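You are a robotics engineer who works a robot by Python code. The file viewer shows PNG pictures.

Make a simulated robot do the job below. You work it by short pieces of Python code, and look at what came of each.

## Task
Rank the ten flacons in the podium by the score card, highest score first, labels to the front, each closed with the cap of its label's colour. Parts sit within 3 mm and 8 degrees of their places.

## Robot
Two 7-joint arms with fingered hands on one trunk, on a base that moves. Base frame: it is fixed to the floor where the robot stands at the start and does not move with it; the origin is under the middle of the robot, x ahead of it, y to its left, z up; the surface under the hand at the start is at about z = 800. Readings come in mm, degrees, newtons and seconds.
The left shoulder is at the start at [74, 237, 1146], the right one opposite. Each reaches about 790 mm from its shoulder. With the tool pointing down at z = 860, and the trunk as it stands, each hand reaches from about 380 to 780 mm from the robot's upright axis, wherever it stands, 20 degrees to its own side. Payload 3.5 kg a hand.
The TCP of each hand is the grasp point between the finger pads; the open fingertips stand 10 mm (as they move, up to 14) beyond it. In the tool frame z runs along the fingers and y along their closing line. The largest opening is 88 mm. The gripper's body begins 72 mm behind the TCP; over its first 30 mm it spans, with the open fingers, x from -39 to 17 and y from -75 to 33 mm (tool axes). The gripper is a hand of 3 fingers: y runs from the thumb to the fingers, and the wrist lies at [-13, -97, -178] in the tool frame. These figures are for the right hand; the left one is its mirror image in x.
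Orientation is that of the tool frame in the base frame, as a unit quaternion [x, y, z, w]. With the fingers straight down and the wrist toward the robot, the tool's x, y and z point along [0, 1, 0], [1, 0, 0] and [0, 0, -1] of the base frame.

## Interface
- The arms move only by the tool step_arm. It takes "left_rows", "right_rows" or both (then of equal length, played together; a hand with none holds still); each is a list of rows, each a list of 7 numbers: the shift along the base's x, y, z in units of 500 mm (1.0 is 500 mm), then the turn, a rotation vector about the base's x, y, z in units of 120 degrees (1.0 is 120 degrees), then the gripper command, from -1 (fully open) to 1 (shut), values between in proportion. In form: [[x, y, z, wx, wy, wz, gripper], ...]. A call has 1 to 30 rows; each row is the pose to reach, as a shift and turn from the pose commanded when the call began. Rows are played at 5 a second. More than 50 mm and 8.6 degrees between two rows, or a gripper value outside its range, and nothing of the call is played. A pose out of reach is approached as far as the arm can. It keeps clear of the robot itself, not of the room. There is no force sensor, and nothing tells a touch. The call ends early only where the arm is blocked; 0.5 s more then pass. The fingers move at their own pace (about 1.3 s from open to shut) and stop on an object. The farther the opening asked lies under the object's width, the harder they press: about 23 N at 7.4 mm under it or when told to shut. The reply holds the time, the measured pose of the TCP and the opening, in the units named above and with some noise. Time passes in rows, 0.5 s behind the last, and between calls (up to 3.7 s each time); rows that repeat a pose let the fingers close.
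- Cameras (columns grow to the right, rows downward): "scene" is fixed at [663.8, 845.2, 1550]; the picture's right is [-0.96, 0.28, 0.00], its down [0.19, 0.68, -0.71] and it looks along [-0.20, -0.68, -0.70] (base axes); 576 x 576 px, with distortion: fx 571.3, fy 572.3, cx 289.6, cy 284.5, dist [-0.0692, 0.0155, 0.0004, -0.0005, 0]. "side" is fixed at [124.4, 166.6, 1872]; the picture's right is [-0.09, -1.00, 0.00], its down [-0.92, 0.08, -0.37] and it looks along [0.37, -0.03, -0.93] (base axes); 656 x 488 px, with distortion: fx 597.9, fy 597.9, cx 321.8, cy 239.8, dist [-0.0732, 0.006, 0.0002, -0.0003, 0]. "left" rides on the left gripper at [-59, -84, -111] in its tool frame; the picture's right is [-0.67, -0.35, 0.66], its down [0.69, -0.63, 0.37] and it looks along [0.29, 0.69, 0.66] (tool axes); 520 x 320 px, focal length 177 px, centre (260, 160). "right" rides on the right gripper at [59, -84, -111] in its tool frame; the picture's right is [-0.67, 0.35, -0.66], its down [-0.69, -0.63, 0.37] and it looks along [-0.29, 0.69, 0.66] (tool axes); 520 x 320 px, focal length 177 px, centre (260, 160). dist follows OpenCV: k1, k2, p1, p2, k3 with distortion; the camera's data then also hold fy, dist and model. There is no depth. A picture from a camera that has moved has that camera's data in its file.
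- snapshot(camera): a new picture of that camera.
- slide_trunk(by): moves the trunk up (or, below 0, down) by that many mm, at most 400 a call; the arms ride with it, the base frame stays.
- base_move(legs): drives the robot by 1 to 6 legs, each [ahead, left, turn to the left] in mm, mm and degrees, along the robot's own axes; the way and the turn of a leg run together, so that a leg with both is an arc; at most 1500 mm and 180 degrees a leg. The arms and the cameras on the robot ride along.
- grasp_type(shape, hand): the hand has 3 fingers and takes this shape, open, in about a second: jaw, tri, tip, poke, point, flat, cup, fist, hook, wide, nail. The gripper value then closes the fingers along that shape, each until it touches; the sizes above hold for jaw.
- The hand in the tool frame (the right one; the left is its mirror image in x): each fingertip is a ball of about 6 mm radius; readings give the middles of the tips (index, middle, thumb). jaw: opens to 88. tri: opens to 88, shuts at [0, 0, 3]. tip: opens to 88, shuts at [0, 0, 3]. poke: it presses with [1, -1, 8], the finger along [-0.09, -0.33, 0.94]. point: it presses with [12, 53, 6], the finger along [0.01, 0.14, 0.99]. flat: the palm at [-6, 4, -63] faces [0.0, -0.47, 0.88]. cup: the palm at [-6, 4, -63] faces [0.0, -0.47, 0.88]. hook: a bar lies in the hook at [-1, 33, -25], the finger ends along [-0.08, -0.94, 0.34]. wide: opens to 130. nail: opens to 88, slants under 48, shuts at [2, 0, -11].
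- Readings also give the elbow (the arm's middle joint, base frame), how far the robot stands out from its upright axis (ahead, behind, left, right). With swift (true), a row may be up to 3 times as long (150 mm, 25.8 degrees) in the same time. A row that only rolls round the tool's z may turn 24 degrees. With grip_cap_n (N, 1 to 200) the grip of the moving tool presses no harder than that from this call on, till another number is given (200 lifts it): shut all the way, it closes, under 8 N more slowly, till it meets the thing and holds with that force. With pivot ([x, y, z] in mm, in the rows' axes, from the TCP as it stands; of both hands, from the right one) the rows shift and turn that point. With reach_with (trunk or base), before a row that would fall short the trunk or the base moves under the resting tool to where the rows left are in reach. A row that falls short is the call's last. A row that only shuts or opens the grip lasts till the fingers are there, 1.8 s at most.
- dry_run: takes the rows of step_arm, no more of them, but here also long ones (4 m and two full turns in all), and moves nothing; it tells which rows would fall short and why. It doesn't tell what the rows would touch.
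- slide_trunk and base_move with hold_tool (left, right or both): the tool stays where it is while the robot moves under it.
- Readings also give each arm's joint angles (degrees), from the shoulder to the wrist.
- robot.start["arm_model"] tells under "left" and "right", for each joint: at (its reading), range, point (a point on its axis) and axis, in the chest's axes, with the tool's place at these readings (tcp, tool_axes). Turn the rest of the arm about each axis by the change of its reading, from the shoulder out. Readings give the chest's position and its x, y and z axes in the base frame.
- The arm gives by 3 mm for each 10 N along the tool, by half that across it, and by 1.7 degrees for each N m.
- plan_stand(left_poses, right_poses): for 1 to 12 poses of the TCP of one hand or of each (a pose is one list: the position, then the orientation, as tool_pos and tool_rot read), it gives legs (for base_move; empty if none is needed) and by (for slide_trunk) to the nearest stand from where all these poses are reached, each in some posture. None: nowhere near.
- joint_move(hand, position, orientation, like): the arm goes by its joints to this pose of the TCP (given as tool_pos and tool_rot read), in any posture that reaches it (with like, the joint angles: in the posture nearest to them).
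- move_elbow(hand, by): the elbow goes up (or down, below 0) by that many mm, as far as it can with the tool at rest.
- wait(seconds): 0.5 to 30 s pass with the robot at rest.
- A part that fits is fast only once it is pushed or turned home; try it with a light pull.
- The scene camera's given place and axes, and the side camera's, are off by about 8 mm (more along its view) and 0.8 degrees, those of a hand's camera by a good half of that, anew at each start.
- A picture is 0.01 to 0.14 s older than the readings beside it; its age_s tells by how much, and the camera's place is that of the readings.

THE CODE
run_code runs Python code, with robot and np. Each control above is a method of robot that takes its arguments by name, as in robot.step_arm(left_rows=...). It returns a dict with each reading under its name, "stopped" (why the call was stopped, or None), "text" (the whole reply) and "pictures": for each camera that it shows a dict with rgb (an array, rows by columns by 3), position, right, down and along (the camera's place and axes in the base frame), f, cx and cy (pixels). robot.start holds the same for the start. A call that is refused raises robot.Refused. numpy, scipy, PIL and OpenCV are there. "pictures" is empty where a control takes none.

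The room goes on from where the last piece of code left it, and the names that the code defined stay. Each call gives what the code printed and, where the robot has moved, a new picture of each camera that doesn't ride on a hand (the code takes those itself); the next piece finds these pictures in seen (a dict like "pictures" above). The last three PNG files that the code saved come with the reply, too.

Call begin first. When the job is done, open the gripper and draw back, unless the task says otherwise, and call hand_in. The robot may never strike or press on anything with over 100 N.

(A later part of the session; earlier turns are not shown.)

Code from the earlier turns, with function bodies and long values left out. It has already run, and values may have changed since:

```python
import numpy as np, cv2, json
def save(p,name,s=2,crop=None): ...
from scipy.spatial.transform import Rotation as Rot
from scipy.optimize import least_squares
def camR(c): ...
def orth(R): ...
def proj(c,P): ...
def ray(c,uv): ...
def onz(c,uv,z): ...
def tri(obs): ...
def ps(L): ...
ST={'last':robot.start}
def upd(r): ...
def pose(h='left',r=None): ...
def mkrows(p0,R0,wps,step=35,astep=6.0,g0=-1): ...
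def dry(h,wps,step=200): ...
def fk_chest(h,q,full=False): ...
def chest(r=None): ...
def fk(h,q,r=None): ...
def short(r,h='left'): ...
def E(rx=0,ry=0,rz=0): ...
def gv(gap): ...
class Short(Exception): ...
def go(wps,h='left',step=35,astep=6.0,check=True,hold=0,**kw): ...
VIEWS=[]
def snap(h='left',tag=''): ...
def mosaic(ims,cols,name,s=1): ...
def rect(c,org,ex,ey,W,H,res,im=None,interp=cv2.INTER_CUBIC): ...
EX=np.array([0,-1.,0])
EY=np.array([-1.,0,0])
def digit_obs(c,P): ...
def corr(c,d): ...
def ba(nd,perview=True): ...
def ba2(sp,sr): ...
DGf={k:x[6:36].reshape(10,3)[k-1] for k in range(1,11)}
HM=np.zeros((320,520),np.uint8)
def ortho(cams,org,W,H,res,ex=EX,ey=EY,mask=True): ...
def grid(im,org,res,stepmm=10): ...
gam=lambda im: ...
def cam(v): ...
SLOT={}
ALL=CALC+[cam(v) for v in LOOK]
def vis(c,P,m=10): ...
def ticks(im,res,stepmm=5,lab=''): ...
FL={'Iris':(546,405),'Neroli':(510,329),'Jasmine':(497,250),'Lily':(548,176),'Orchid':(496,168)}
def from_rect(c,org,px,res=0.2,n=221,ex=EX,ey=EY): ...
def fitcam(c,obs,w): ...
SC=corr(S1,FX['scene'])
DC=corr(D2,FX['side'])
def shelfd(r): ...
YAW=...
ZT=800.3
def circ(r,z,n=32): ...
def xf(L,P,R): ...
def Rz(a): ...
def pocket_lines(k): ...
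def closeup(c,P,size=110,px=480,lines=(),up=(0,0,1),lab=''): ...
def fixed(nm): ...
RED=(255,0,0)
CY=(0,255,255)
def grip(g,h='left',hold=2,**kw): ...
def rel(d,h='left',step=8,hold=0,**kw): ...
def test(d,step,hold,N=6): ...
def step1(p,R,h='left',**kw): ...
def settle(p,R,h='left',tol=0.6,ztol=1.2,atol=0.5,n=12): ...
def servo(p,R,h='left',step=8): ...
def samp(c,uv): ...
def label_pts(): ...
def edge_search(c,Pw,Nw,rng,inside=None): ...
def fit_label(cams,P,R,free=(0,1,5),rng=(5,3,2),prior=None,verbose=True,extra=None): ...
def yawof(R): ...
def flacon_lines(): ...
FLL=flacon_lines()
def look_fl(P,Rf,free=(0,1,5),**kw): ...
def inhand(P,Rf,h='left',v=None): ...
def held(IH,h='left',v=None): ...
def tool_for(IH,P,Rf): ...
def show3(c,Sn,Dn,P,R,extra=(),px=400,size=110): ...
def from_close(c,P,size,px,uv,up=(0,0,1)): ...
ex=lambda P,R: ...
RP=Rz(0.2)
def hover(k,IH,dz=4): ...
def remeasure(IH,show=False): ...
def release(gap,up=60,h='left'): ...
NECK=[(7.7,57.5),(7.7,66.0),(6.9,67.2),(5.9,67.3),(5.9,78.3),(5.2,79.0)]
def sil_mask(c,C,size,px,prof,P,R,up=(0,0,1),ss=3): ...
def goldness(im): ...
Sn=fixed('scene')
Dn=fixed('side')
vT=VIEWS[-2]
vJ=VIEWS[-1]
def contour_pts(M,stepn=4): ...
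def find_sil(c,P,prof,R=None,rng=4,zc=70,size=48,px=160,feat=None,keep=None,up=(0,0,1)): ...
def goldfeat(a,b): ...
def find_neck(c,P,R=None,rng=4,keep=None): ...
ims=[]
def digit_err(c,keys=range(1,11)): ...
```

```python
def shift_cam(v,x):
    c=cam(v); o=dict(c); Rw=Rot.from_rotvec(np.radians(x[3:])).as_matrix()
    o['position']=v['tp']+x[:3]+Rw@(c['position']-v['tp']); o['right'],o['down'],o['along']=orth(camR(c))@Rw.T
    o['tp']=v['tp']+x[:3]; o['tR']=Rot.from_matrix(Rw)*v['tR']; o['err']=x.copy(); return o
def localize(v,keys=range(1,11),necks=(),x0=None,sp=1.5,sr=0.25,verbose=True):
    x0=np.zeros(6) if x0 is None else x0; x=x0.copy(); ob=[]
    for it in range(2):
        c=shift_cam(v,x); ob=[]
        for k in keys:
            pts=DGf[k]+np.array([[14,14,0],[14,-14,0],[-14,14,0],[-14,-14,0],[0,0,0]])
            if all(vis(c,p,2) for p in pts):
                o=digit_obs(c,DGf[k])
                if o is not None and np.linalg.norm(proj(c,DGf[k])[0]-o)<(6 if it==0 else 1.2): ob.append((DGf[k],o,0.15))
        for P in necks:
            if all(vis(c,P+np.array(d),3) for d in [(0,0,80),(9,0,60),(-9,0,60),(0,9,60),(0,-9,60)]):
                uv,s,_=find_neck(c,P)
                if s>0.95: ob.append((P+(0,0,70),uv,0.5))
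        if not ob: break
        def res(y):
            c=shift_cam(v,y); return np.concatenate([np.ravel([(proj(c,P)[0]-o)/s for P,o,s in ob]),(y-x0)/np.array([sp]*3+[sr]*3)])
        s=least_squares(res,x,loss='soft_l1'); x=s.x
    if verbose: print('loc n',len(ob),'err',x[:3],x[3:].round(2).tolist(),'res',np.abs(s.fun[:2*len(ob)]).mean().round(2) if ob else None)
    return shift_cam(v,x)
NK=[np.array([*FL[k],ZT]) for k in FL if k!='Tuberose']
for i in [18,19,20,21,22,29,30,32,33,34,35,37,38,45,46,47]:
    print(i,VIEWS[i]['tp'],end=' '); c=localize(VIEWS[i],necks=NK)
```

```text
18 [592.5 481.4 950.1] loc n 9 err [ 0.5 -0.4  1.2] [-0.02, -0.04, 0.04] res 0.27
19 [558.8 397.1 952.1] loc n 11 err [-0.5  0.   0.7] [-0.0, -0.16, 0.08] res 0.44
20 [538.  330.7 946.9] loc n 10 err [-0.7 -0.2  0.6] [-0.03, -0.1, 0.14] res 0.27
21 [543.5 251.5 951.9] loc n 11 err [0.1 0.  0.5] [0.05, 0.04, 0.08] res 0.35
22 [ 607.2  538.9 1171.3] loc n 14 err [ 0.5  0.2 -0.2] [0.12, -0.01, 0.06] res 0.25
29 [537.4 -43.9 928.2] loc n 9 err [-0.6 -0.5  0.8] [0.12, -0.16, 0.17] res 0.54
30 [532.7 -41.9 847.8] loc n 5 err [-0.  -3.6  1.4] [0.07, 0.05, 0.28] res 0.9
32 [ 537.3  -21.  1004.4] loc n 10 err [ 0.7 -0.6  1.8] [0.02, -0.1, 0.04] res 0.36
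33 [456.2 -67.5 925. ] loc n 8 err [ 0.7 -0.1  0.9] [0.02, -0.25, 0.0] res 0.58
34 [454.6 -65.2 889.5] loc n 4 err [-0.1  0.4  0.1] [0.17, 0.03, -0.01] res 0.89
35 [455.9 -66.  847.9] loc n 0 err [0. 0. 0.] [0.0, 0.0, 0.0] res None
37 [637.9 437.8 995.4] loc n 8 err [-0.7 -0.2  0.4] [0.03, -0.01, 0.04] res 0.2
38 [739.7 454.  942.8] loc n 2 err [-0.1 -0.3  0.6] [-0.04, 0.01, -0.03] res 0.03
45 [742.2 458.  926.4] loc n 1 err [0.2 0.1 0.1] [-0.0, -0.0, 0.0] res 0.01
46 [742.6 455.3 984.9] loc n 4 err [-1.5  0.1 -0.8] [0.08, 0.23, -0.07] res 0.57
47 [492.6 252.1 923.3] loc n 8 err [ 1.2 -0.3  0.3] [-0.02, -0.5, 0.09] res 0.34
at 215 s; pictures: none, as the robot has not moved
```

```python
def neck_xy(v,P,rng=4):
    c=cam(v); uv,s,im=find_neck(c,P,rng=rng); Q=onz(c,uv,P[2]+70); return np.array([Q[0],Q[1],P[2]]),s,im
def pick_fl(n,ang,gap,force=10,h='left',zg=47):
    """hand is already about 120 over the base"""
    P=np.array([*FL[n],ZT]); Rf=Rz(YAW[n]); R=E(0,0,ang+YAW[n]); ims=[]
    go([(P+(0,0,92),R,gv(gap))],h=h,step=15); settle(P+(0,0,92),R,h,tol=1.2,ztol=2)
    v=snap(h); P2,s,im=neck_xy(v,P); print('neck at 92',P2-P,round(s,2))
    ims.append(closeup(cam(v),P2+(0,0,42),110,380,lines=[(xf(FLL,P2,Rf),RED)]))
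    if s<0.9 or np.linalg.norm(P2-P)>4.5: return None,ims
    servo(P2+(0,0,zg+22),R,h,step=12); v=snap(h); P3,s,im=neck_xy(v,P2,3); print('neck at 70',P3-P,round(s,2))
    if s<0.8: ims.append(closeup(cam(v),P2+(0,0,42),110,380,lines=[(xf(FLL,P2,Rf),RED)])); return None,ims
    P2=(P2+P3)/2
    servo(P2+(0,0,zg),R,h,step=11); r=settle(P2+(0,0,zg),R,h,tol=0.8); print(short(r,h))
    r=grip(1,h=h,grip_cap_n=force); print(r[h+'_finger_gap'],r[h+'_fingertips'])
    v=snap(h); ims.append(closeup(cam(v),P2+(0,0,42),110,380,lines=[(xf(FLL,P2,Rf),RED)]))
    return inhand(P2,Rf,h,v),ims
YAW['Jasmine']=0.5; FL['Jasmine']=(492.3,249.6)
IH,ims=pick_fl('Jasmine',-90,58)
P,Rf=held(IH); ims+=show3(cam(VIEWS[-1]),fixed('scene'),fixed('side'),P,Rf,px=380)[1:]
mosaic(ims,4,'m.png')
```

```text
neck at 92 [0.3 1.4 0. ] 0.91
neck at 70 [-0.5  1.2  0. ] 0.96
t=222.3 p=[492.2 250.3 847. ] rot=[ -0.2   0.  -89.5] gap=57.2 elbow=[ 357.2  563.4 1150.5] stopped=None
37.3 [[-5.5, 25.1, 3.2], [8.8, 24.1, 3.1], [0.0, -25.8, 2.4]]
at 225 s; pictures: scene, side, m.png
```

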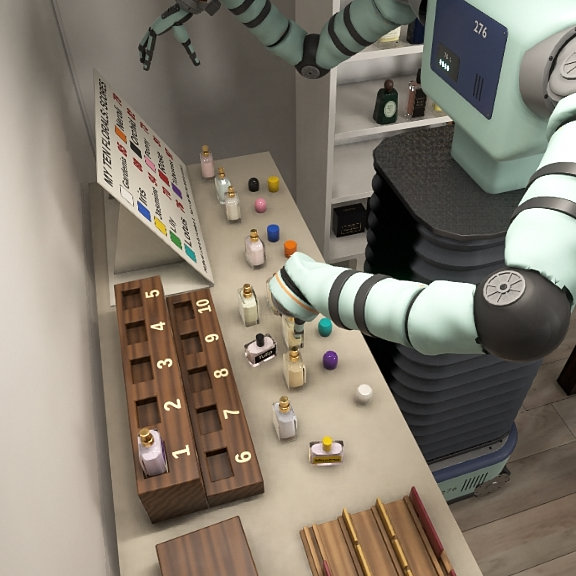

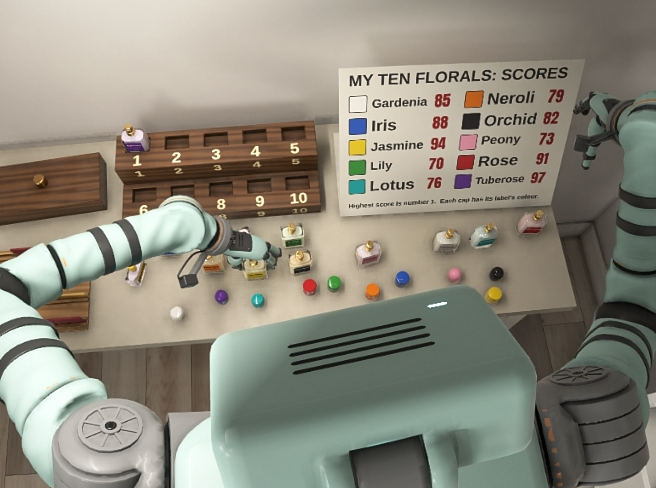

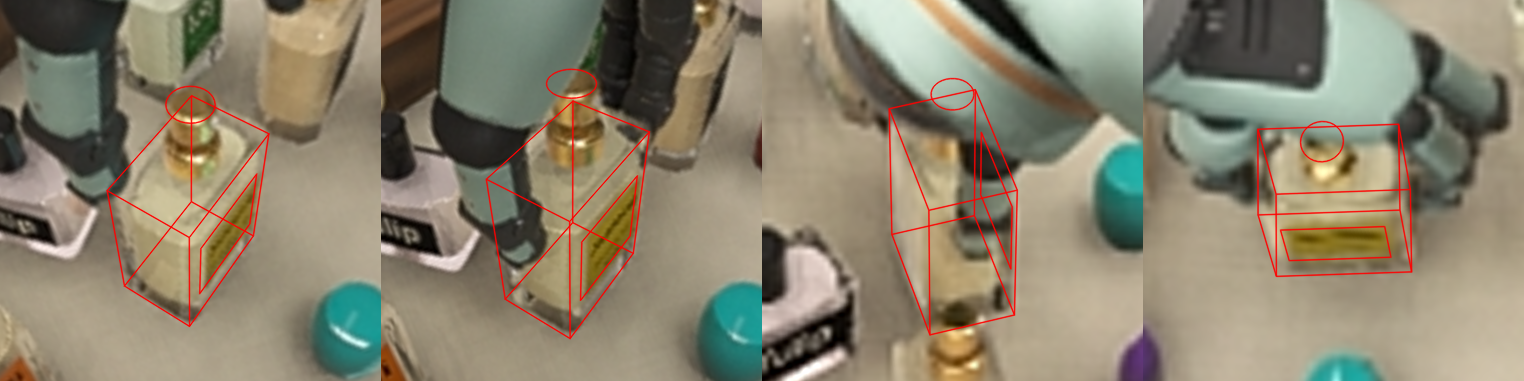

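```python
def measure_fl(IH,keys=range(1,11),neck=True):
    v=snap(); c=localize(v,keys); Ph=c['tp']+c['tR'].apply(IH[0]); Rh=c['tR']*IH[1]
    uv,s,imn=find_neck(c,Ph,Rh,rng=4,keep=lambda q,nn,res:(q[:,1]*res>-1)|(nn[:,0]>0.7))
    ex=(lambda P,R:(proj(c,P+R.apply((0,0,70)))[0]-uv)/0.15) if (s>0.85 and neck) else None
    P,Rf,k=fit_label([c],Ph,Rh,free=(0,1,3,4,5),prior=[2,2,0.7,0.7,2.5],rng=(3,2,1.5),extra=ex)
    IH2=(c['tR'].inv().apply(P-c['tp']),c['tR'].inv()*Rf)
    print('  neck',round(s,2),'in hand',IH2[0],'tips',ST['last']['left_fingertips'])
    return IH2,P,Rf,c
def hover(k,IH,dz=4,keys=range(1,11)):
    p,R=tool_for(IH,SLOT[k]+(0,0,dz),RP)
    go([(p+(0,0,30),R)],step=25); go([(p+(0,0,10),R)],step=10); settle(p,R,tol=0.8)
    IH,P,Rf,c=measure_fl(IH,keys)
    print('base off',P-SLOT[k],'rot',Rf.as_rotvec(degrees=True),short(ST['last']))
    return IH,P,Rf,c
r=rel((0,0,24),step=8); r=rel((0,0,126),step=26); print(short(r),r['left_fingertips'])
r=go([((660,375,1000),E(0,0,-90))],step=30)
IH,P,Rf,c=hover(2,IH)
mosaic(show3(c,fixed('scene'),fixed('side'),P,Rf,[(pocket_lines(2),CY)],px=440,size=120),3,'m.png')
```

```text
t=226.9 p=[493.9 250.3 997.8] rot=[ -0.1  -0.1 -89.4] gap=35.8 elbow=[ 356.2  586.1 1237.2] stopped=None [[-4.5, 24.8, 3.9], [8.8, 24.1, 3.1], [-1.7, -25.4, 3.0]]
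Traceback (most recent call last):
  File "code47", line 18, in <module>
    IH,P,Rf,c=hover(2,IH)
              ~~~~~^^^^^^
  File "code47", line 12, in hover
    go([(p+(0,0,30),R)],step=25); go([(p+(0,0,10),R)],step=10); settle(p,R,tol=0.8)
    ~~^^^^^^^^^^^^^^^^^^^^^^^^^^
  File "code10", line 17, in go
    if 'every row is in reach' not in d['text']: raise Short(d['text'])
                                                 ^^^^^^^^^^^^^^^^^^^^^^
Short: left hand would fall short: row 3, 4 (row 3: the arm is stretched; short by 6.0 mm and 0.0 degrees; the last pose is in reach with the trunk moved by -200.0 mm; with reach_with the robot looks for a place from which the rows are in reach)
left fingertips at the last pose, as now bent (base frame): [[731.0, 357.0, 969.0], [745.0, 357.0, 970.0], [735.0, 407.0, 971.0]]
at 229 s; pictures: scene, side
```

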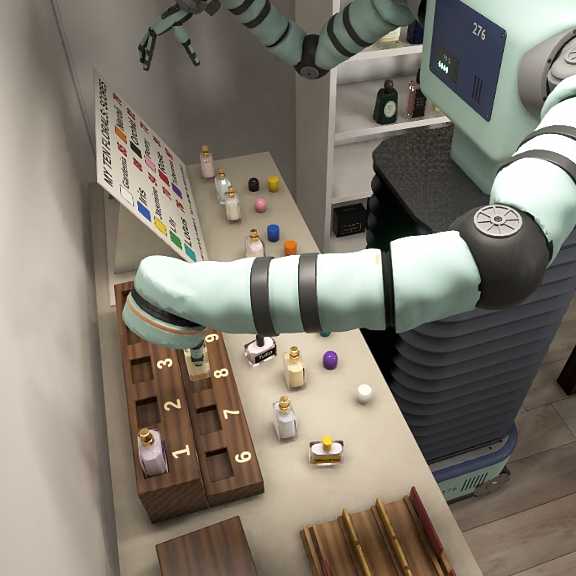

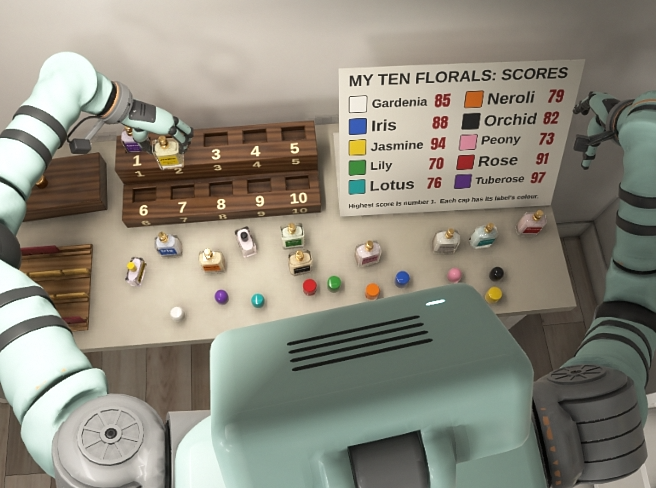

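```python
r=upd(robot.base_move(legs=[[45,0,0]])); print(short(r),r['robot x, y, heading'],short(r,'right'))
for k in (2,5):
    p,R=tool_for(IH,SLOT[k]+(0,0,-13),RP); print(k,robot.dry_run(left_rows=mkrows(*pose(),[(p+(0,0,70),R,1),(p,R,1)],100,30))['text'].split('\n')[0])
```

```text
t=230.4 p=[706.1 377.4 995.6] rot=[  0.1   0.1 -90.2] gap=36.2 elbow=[ 435.1  547.8 1218.4] stopped=None [151.5, 134.7, 0.6] t=230.4 p=[ 630.6 -290.6 1068.1] rot=[  0.1   0.4 -10. ] gap=87.9 elbow=[ 321.7 -287.6 1045.8] stopped=None
2 every row is in reach
5 every row is in reach
at 230 s; pictures: scene, side
```

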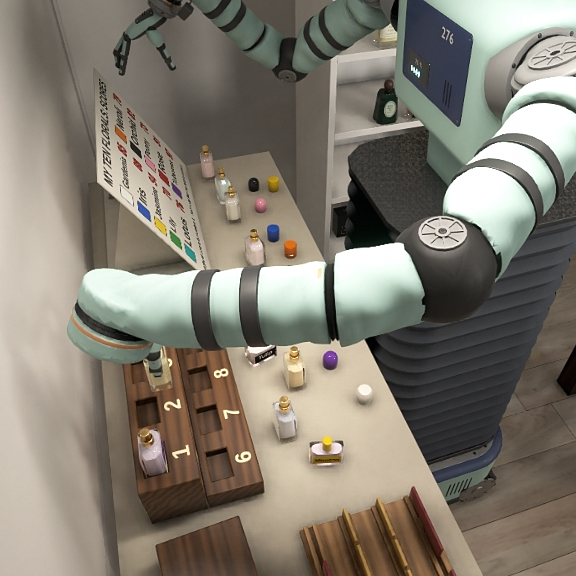

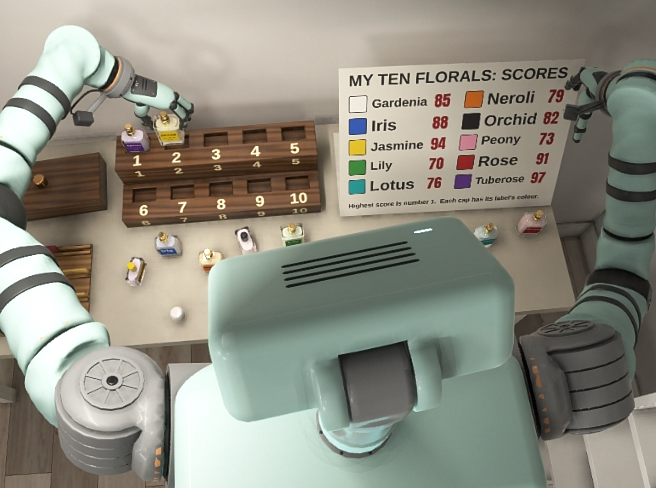

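```python
print(ST['last']['stands out'],ST['last']['robot x, y, heading'])
a=ticks(rect(DC,(800,620,ZT),EX,EY,240,100,0.25)[0],0.25,10,'side z800 x800'); b=ticks(rect(SC,(800,560,ZT),EX,EY,240,100,0.25)[0],0.25,10,'scene')
c_=ticks(gam(rect(DC,(810,-780,0),EX,EY,240,100,0.25)[0]),0.25,10,'floor x810')
mosaic([a,b,c_],1,'m.png')
```

```text
[627.0, 256.0, 472.0, 493.0] [151.5, 134.7, 0.6]
at 230 s; pictures: m.png
```

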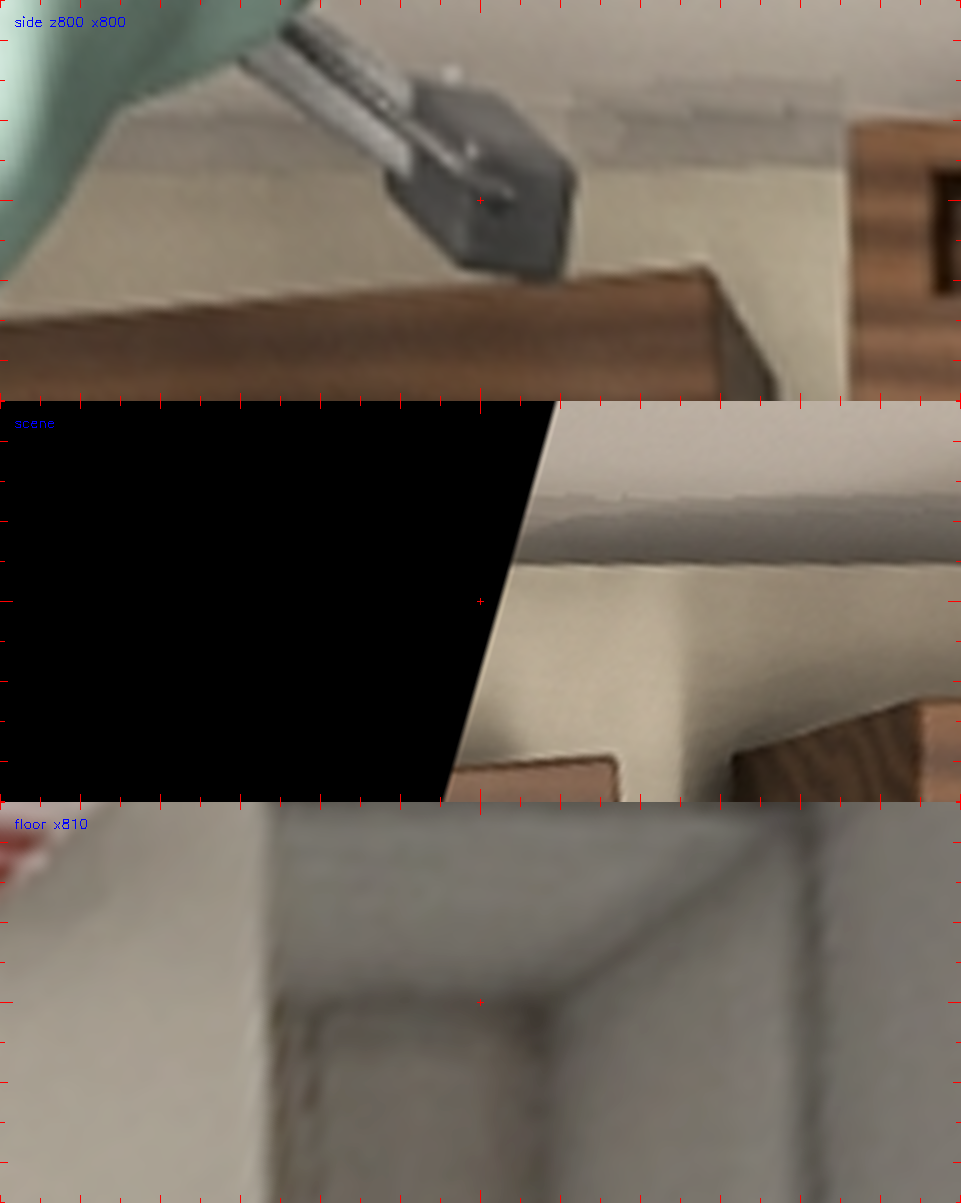

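```python
IH,P,Rf,c=measure_fl(IH)
def hover(k,IH,dz=4,keys=range(1,11)):
    p,R=tool_for(IH,SLOT[k]+(0,0,dz),RP)
    go([(p+(0,0,45),R,None,15),(p+(0,0,10),R,None,12)]); settle(p,R,tol=0.8)
    IH,P,Rf,c=measure_fl(IH,keys)
    print('base off',P-SLOT[k],'rot',Rf.as_rotvec(degrees=True),short(ST['last']),ST['last']['stands out'])
    return IH,P,Rf,c
IH,P,Rf,c=hover(2,IH)
mosaic(show3(c,fixed('scene'),fixed('side'),P,Rf,[(pocket_lines(2),CY)],px=440,size=120),3,'m.png')
```

```text
loc n 10 err [0.9 0.1 1.5] [-0.07, 0.19, -0.1] res 0.55
fit n 39 med px 0.15 x [0.99, -0.39, 0.0, -0.8, -0.33, 0.72]
  neck 1.09 in hand [ 1.3  0.3 46.5] tips [[-4.5, 24.8, 3.9], [9.7, 23.8, 3.2], [0.0, -24.7, 2.2]]
loc n 10 err [1.3 0.  0.4] [-0.01, 0.13, -0.12] res 0.53
fit n 38 med px 0.25 x [-1.95, -1.46, 0.0, -1.11, 0.32, -0.74]
  neck 1.18 in hand [-0.9  2.7 46.5] tips [[-4.5, 24.8, 3.9], [9.7, 23.8, 3.2], [0.0, -24.7, 2.2]]
base off [-1.1 -2.7  4.9] rot [-1.4  0.6 -0.5] t=234.6 p=[735.1 381.8 942. ] rot=[ -0.1   0.8 -90.5] gap=36.0 elbow=[ 465.4  481.4 1175. ] stopped=None [656.0, 256.0, 415.0, 492.0]
at 235 s; pictures: scene, side, m.png
```

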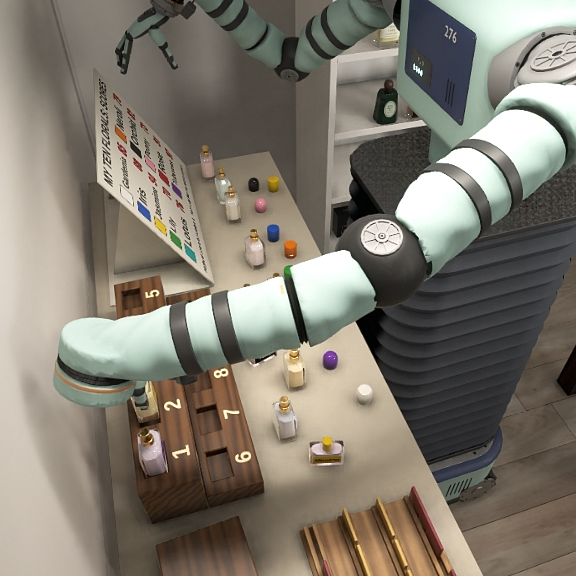

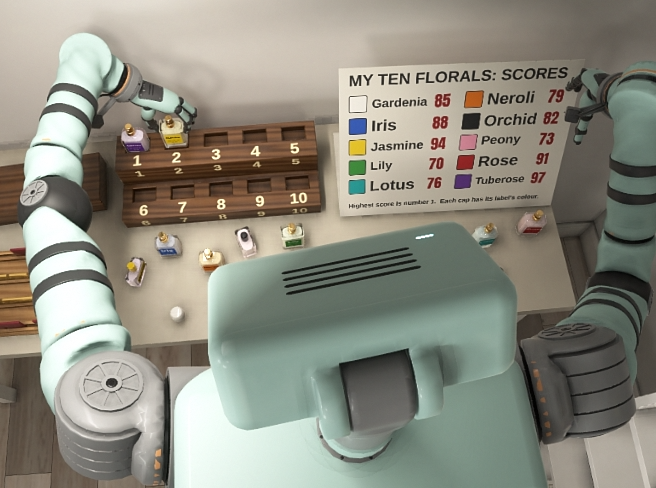

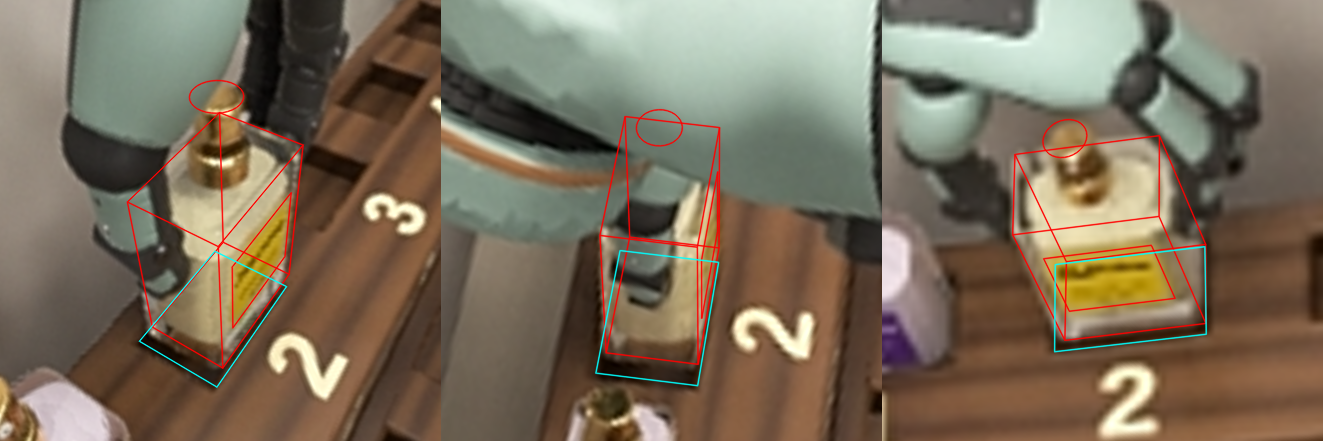

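```python
DEPTH=12.0
def align(k,IH,c,dz=4,keys=range(1,11),n=4):
    for i in range(n):
        P=c['tp']+c['tR'].apply(IH[0]); Rf=c['tR']*IH[1]
        off=P-SLOT[k]; a=(Rf*RP.inv()).as_rotvec(degrees=True); print('off',off,a)
        if abs(off[0])<0.9 and abs(off[1])<1.0 and abs(a[2])<2.0 and np.linalg.norm(a[:2])<2: return IH,c,True
        p,R=tool_for(IH,SLOT[k]+(0,0,dz),RP); settle(p-c['err'][:3],R,tol=0.6,atol=0.6)
        IH,P,Rf,c=measure_fl(IH,keys)
    return IH,c,False
def insert(k,IH,c):
    for dz in (-2,-7,-DEPTH-0.3):
        p,R=tool_for(IH,SLOT[k]+(0,0,dz),RP); p=p-c['err'][:3]; r=step1(p,R); e=pose()[0]-p; print(' ins',dz,e,r['left_finger_gap'])
        if e[2]>3: return False
    if e[2]>0.8: r=step1(p,R); print(' ins again',pose()[0]-p)
    return True
IH,c,ok=align(2,IH,c)
if ok: ok=insert(2,IH,c)
IH2,P,Rf,c=measure_fl(IH); print(P-SLOT[2],Rf.as_rotvec(degrees=True))
mosaic(show3(c,fixed('scene'),fixed('side'),P,Rf,[(pocket_lines(2),CY)],px=440,size=120),3,'m.png')
```

```text
off [-1.1 -2.7  4.9] [-1.4  0.6 -0.7]
loc n 10 err [0.5 0.1 0.3] [0.01, 0.17, -0.11] res 0.64
fit n 38 med px 0.24 x [1.72, -0.73, 0.0, 0.47, 0.15, -0.01]
  neck 1.16 in hand [ 0.7  3.1 46.5] tips [[-4.5, 24.8, 3.9], [9.7, 23.8, 3.2], [0.0, -24.7, 2.2]]
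off [1.  0.3 3.6] [ 0.5  0.1 -0.1]
loc n 10 err [ 1.7 -1.9  0.9] [0.06, 0.02, 0.03] res 0.61
fit n 36 med px 0.21 x [-2.39, 3.19, 0.0, -1.1, -0.54, -0.35]
  neck 1.34 in hand [-1.2  0.7 46.5] tips [[-4.5, 24.8, 3.9], [9.7, 23.8, 3.2], [0.0, -24.7, 2.2]]
off [-1.  -0.1  5.1] [-1.  -0.4 -0.4]
loc n 10 err [ 0.6 -0.4  0.6] [-0.05, 0.06, -0.07] res 0.5
fit n 36 med px 0.19 x [2.27, -1.48, 0.0, 0.31, 0.57, 0.35]
  neck 1.16 in hand [ 0.6  2.  46.4] tips [[-4.5, 24.8, 3.9], [9.7, 23.8, 3.2], [0.0, -24.7, 2.2]]
off [ 0.5 -0.   3.6] [0.2 0.4 0.3]
 ins -2 [ 0.1 -1.  -1. ] 36.1
 ins -7 [ 0.2 -0.2 -1.3] 36.1
 ins -12.3 [ 0.  -1.1  2. ] 36.1
 ins again [ 0.4  1.4 -0.2]
loc n 10 err [ 0.2  0.2 -0.4] [0.01, 0.15, -0.14] res 0.67
fit n 37 med px 0.2 x [0.0, -0.65, 0.0, 0.47, -1.1, 1.14]
  neck 1.18 in hand [ 1.4  2.3 46.4] tips [[-4.5, 24.8, 3.9], [10.0, 24.8, 4.2], [0.8, -25.1, 2.9]]
[  1.1   1.5 -13.4] [ 0.3 -1.1  1.1]
at 243 s; pictures: scene, side, m.png
```

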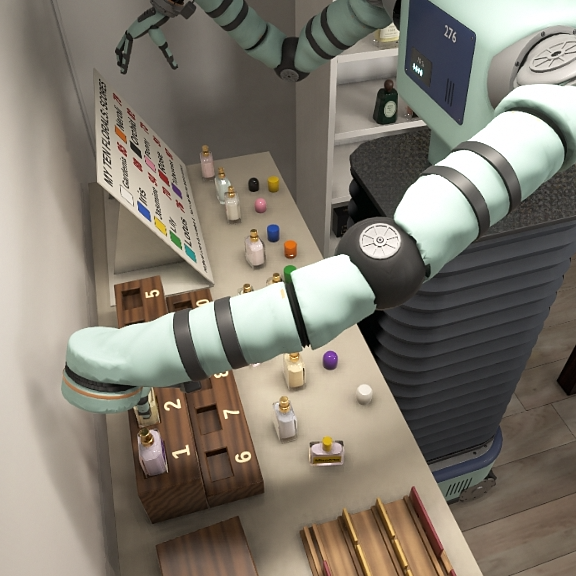

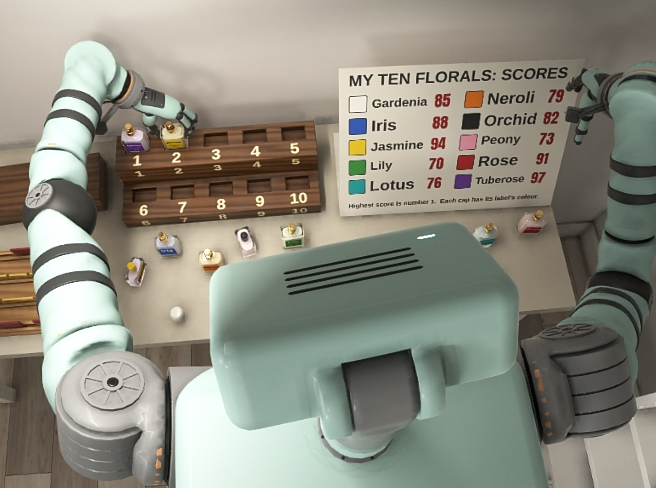

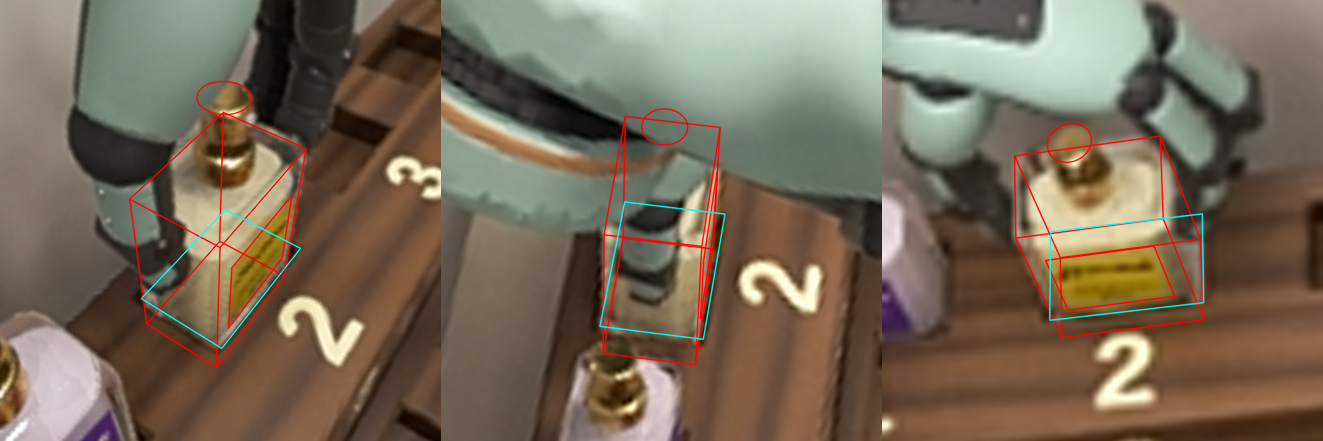

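```python
r=release(56,60); print(short(r))
r=go([((660,400,1030),E(0,0,-80),None,20),((600,520,1100),E(0,0,-40))]); print(short(r))
r=go([((610,-250,1060),E(0,0,-5))],h='right')
r=upd(robot.base_move(legs=[[0,90,0]])); print(short(r),r['robot x, y, heading'],short(r,'right'))
Sn=fixed('scene'); Dn=fixed('side')
ims=[]
for k in (1,2):
    ob=[]
    for c in (Sn,Dn):
        uv,s,im=find_neck(c,SLOT[k]-(0,0,12)); ims.append(im); ob.append((c,uv))
    Q,e=tri(ob); print(k,Q-SLOT[k]-(0,0,70),np.round(e,2))
mosaic(ims,4,'m.png')
```

```text
t=247.7 p=[733.5 386.  983.1] rot=[  2.    1.8 -89.8] gap=56.9 elbow=[ 458.7  503.1 1192. ] stopped=None
t=250.6 p=[ 601.6  522.2 1100.3] rot=[ -0.2   0.1 -39.9] gap=56.9 elbow=[ 253.8  661.1 1304. ] stopped=None
t=253.3 p=[ 599.4  615.7 1098. ] rot=[ -0.2  -0.4 -40.1] gap=56.9 elbow=[ 250.3  752.2 1304.5] stopped=None [149.9, 223.3, 0.5] t=253.3 p=[ 605.2 -155.  1060.5] rot=[-0.3  0.  -5.1] gap=87.9 elbow=[ 309.7 -192.4 1033.6] stopped=None
1 [  0.9   0.7 -14.7] [0. 0.]
2 [  1.2   1.9 -14.3] [0.3 0.2]
at 253 s; pictures: scene, side, m.png
```

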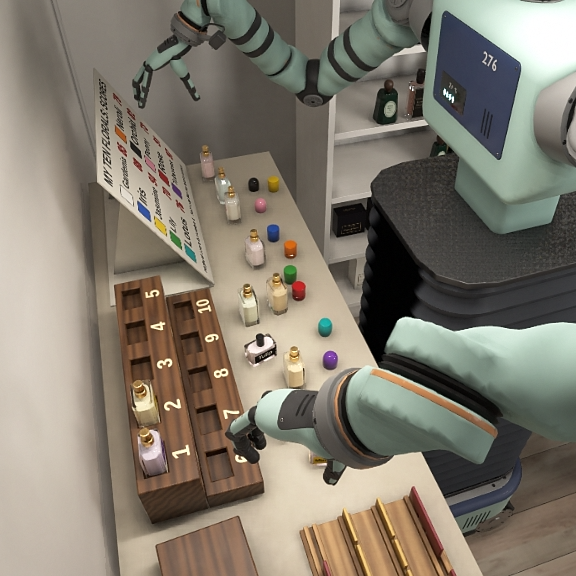

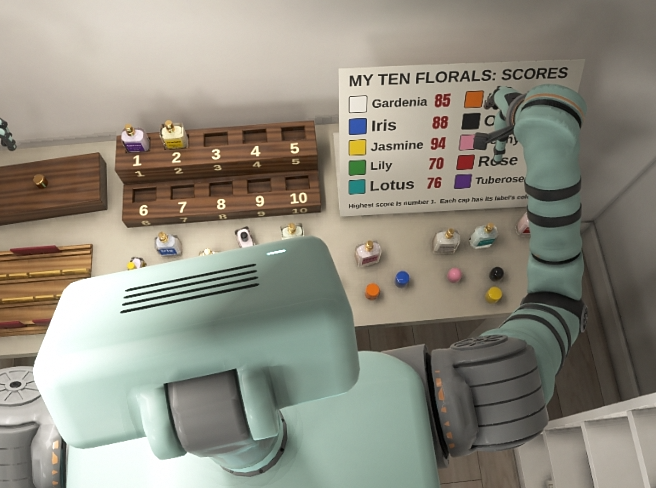

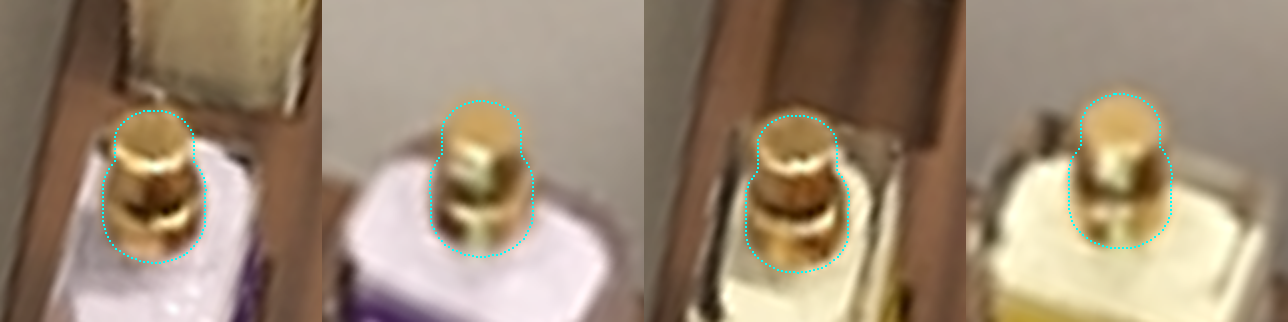

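```python
DEPTH=14.0
RC2=[]
for p,R in [((580,0,1040),E()),((620,150,1000),E()),((660,220,990),E(0,0,0)),((660,200,1000),E(0,0,35)),((660,140,1000),E(0,0,50)),((640,220,1000),E(0,0,-30)),((640,200,990),E(20,0,0)),((640,220,1000),E(-18,0,10)),((640,200,980),E(0,-20,10))]:
    try:
        r=go([(p,R)],h='right'); RC2.append(snap('right','cal')); print(short(ST['last'],'right'))
    except Short as e: print('skip',p,str(e)[:200])
mosaic([v['rgb'] for v in RC2],3,'m.png',0.9)
```

```text
t=255.4 p=[ 579.5   -2.9 1041.5] rot=[0.2 0.  0. ] gap=87.9 elbow=[ 329.2 -146.2 1011.7] stopped=None
t=257.4 p=[ 621.1  149.6 1000.6] rot=[0.2 0.  0. ] gap=87.9 elbow=[ 378.7  -55.  1018.6] stopped=None
t=259.1 p=[658.6 219.9 986.8] rot=[-0.1  0.1 -0.1] gap=87.9 elbow=[ 424.9  -24.8 1059.6] stopped=None
t=261.3 p=[ 661.5  200.5 1001.1] rot=[-0.2 -0.2 35.2] gap=87.9 elbow=[ 432.7  -90.7 1083.4] stopped=None
t=262.7 p=[ 660.1  140.3 1001.1] rot=[ 0.  0. 50.] gap=87.9 elbow=[ 418.  -142.  1091.3] stopped=None
t=267.0 p=[639.8 221.1 999.5] rot=[  0.2   0.  -29.9] gap=87.9 elbow=[ 430.    18.  1064.7] stopped=None
t=269.2 p=[639.2 195.9 989.4] rot=[19.7 -0.3 -0.6] gap=87.9 elbow=[ 414.1 -121.4 1070.1] stopped=None
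t=271.5 p=[ 641.6  222.1 1000.5] rot=[-17.9  -1.1  10.2] gap=87.9 elbow=[ 468.3  -28.8 1122.6] stopped=None
t=273.5 p=[638.8 199.3 980.2] rot=[  2.  -19.7  10.1] gap=87.9 elbow=[ 428.2 -121.9 1092.9] stopped=None
at 274 s; pictures: scene, side, m.png
```

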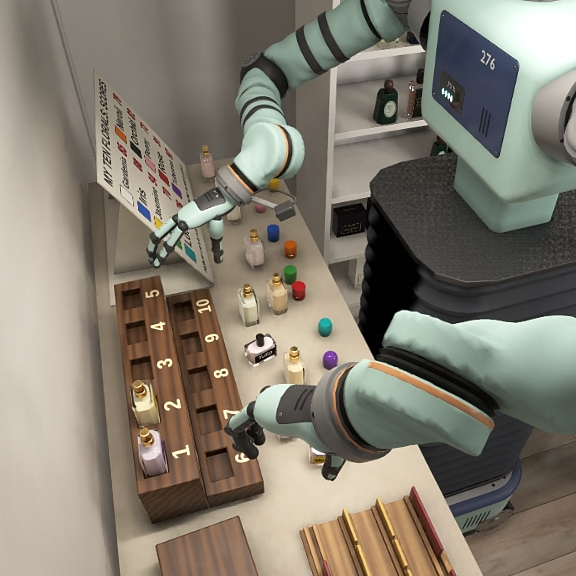

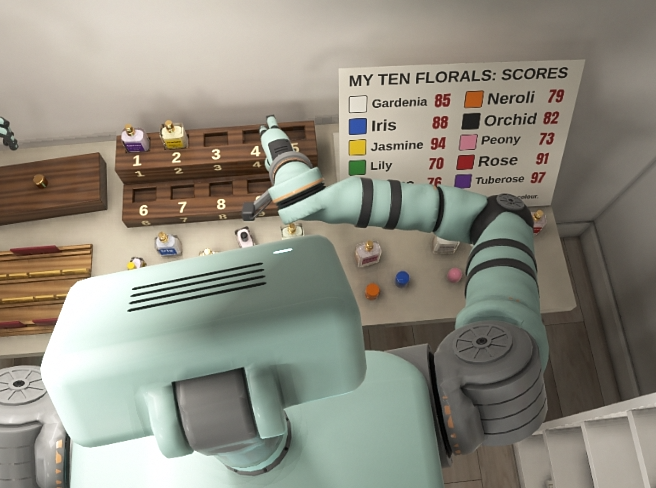

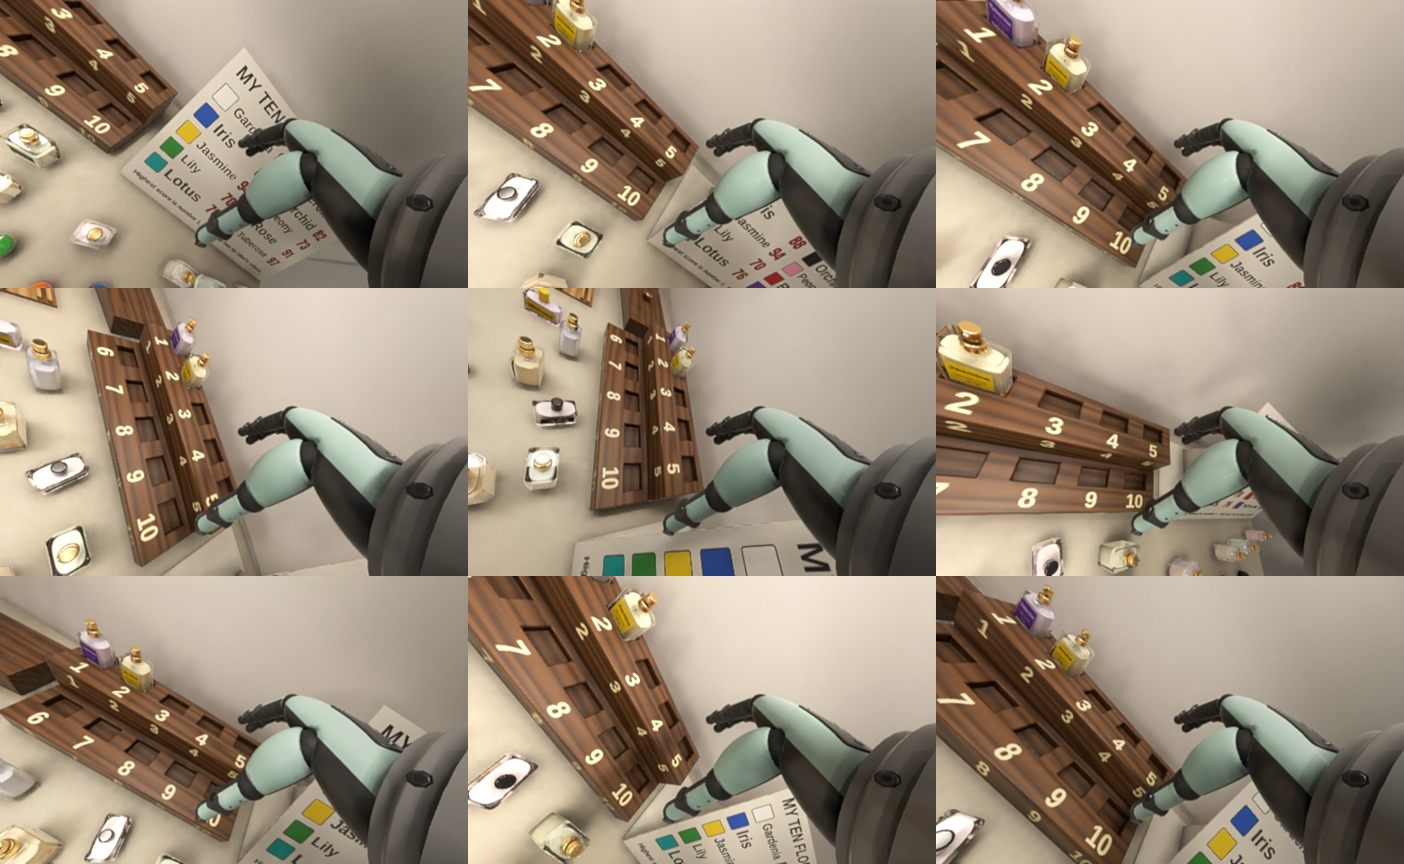

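```python
HMR=HM[:,::-1].copy()
def vis(c,P,m=10):
    uv=proj(c,P)[0]; M=HMR if c.get('h')=='right' else HM
    return ((np.array(P)-c['position'])@c['along']>20) and m<uv[0]<c['rgb'].shape[1]-m and m<uv[1]<c['rgb'].shape[0]-m and (c['rgb'].shape[0]!=320 or M[int(uv[1]),int(uv[0])]==0)
DR=np.zeros(6)
for it in range(3):
    ob=[]
    for v in RC2:
        c=cam(v)
        for k in range(1,11):
            if all(vis(c,p,2) for p in DGf[k]+np.array([[14,14,0],[14,-14,0],[-14,14,0],[-14,-14,0]])):
                o=digit_obs(c,DGf[k])
                if o is not None: ob.append((v,k,o))
    s=least_squares(lambda d:np.ravel([proj(corr(v,d),DGf[k])[0]-o for v,k,o in ob]),DR,loss='soft_l1',f_scale=0.5); DR=s.x
    print(len(ob),DR.round(2).tolist(),np.median(np.abs(s.fun)).round(2))
for v in RC2: c=localize(v)
n='Rose'; P=np.array([*FL[n],ZT]); R=E(0,0,YAW[n])
r=go([((560,50,1020),E(),gv(50))],h='right'); print(short(r,'right'),shelfd(r))
r=go([((545,-150,980),E())],h='right'); print(short(r,'right'),shelfd(r))
r=go([(P+(0,40,140),R)],h='right'); print(short(r,'right'),shelfd(r))
v=snap('right'); P2,R2,k=fit_label([cam(v)],P,Rz(YAW[n]),rng=(3,2,1.5)); print(P2,yawof(R2)); Q,s,im=neck_xy(v,P); print(Q,s)
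mosaic([closeup(cam(v),P+(0,0,42),110,380,lines=[(xf(FLL,P2,R2),RED)]),im],2,'m.png')
```

```text
66 [5.07, -6.02, 2.93, -0.14, -1.0, -0.31] 0.41
67 [5.42, -5.89, 3.06, -0.11, -1.07, -0.3] 0.42
67 [5.42, -5.89, 3.06, -0.11, -1.07, -0.3] 0.42
loc n 5 err [-0.   1.2 -0.8] [-0.14, -0.31, 0.14] res 0.45
loc n 7 err [0.1 0.1 0.6] [-0.13, -0.19, 0.0] res 0.37
loc n 8 err [-0.3  1.1  1.4] [-0.22, -0.31, -0.04] res 0.69
loc n 9 err [-2.2 -1.9  0.5] [0.12, -0.2, -0.17] res 0.52
loc n 10 err [-2.  -2.3  0. ] [0.23, -0.33, -0.12] res 0.56
loc n 5 err [-0.1  1.5  0.8] [-0.36, -0.4, -0.11] res 0.59
loc n 8 err [-1.   0.3 -0.3] [-0.22, -0.31, -0.32] res 0.43
loc n 8 err [-0.7 -1.  -0.6] [0.03, -0.4, 0.1] res 0.65
loc n 7 err [-0.3  0.5  0.2] [-0.07, 0.09, -0.09] res 1.35
t=275.1 p=[ 560.2   50.6 1017.3] rot=[-0.2 -0.4 -0.3] gap=48.7 elbow=[ 377.5 -234.8 1149.4] stopped=None 242.837991261664
t=277.4 p=[ 543.3 -150.2  979.7] rot=[ 0.2  0.  -0.2] gap=49.8 elbow=[ 225.8 -320.5 1259.8] stopped=None 80.61569326129994
t=278.6 p=[ 542.  -242.5  943.4] rot=[-0.1  0.4 -5.6] gap=49.8 elbow=[ 212.5 -320.9 1276.9] stopped=None 76.13842656635349
fit n 45 med px 0.22 x [-2.04, -0.56, 0.0, 0.0, 0.0, 0.07]
[ 537.4 -280.3  800.3] -5.934525429601834
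[ 537.5 -279.6  800.3] 0.5478010773658752
at 279 s; pictures: scene, side, m.png
```

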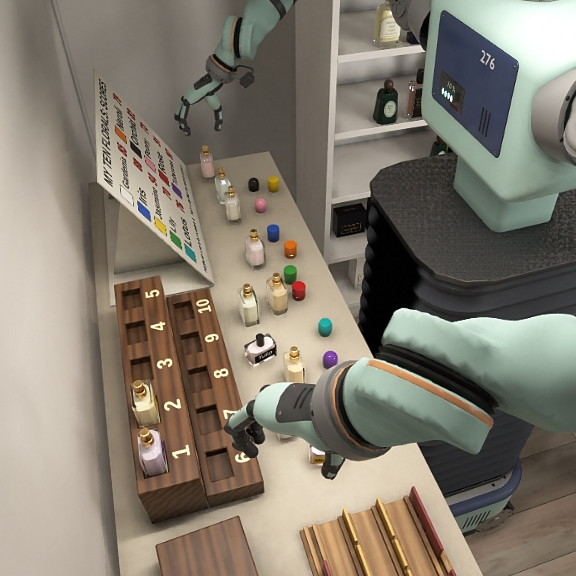

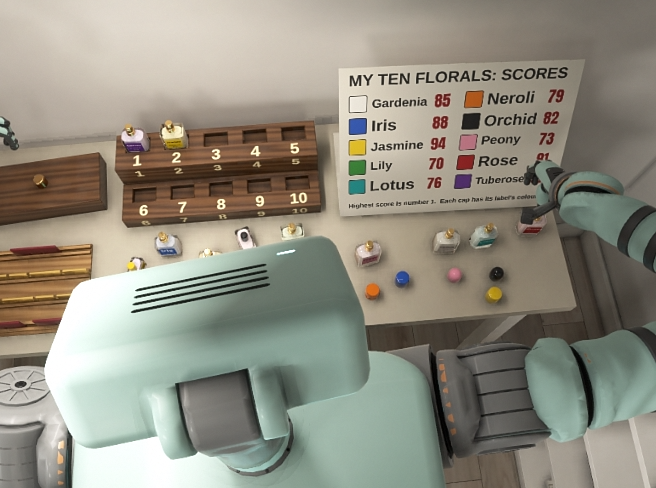

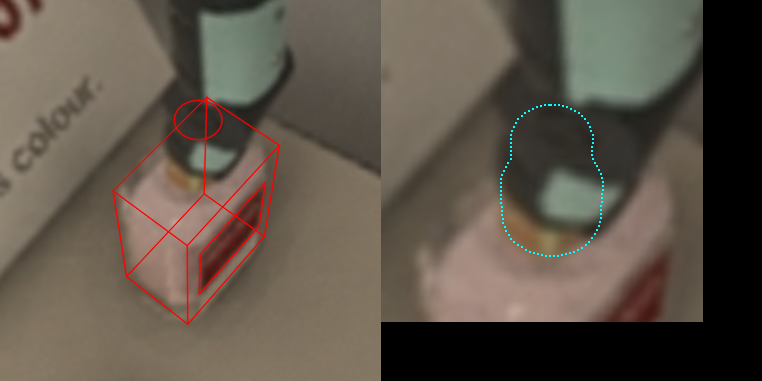

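```python
print(ST['last']['stands out'])
# shelf's front edge: intersect the two vertical planes
def vplane(c,uv): v=ray(c,uv); return c['position'][:2],v[:2]/np.linalg.norm(v[:2])
(a,u),(b,w)=vplane(SC,(332,140)),vplane(DC,(640,399))
t=np.linalg.solve(np.array([u,-w]).T,b-a); print('shelf corner',a+t[0]*u, onz(DC,(507,434),0))
r=upd(robot.move_elbow(hand='right',by=-170)); print(short(r,'right'),shelfd(r),r['stands out'])
FL['Rose']=(538.5,-280)
r=go([(np.array([*FL['Rose'],925]),R)],h='right'); print(short(r,'right'),shelfd(r))
IHR,ims=pick_fl('Rose',0,48,h='right'); print(shelfd(ST['last']))
ims.append(closeup(fixed('scene'),(*FL['Rose'],850),150,380)); mosaic(ims,3,'m.png')
```

```text
[507.0, 257.0, 595.0, 605.0]
shelf corner [ 193.3 -389.2] [ 190.9 -418.2    0. ]
t=280.6 p=[ 540.3 -241.9  941.8] rot=[-0.1  0.4 -5.6] gap=49.8 elbow=[ 160.7 -282.8 1106.1] stopped=None 112.19999999999999 [507.0, 257.0, 595.0, 577.0]
t=281.6 p=[ 539.4 -277.9  926.7] rot=[ 0.2 -0.1 -6.2] gap=49.8 elbow=[ 151.8 -282.8 1101. ] stopped=None 112.19999999999999
neck at 92 [ 0.4 -0.3  0. ] 0.75
122.0
at 284 s; pictures: scene, side, m.png
```

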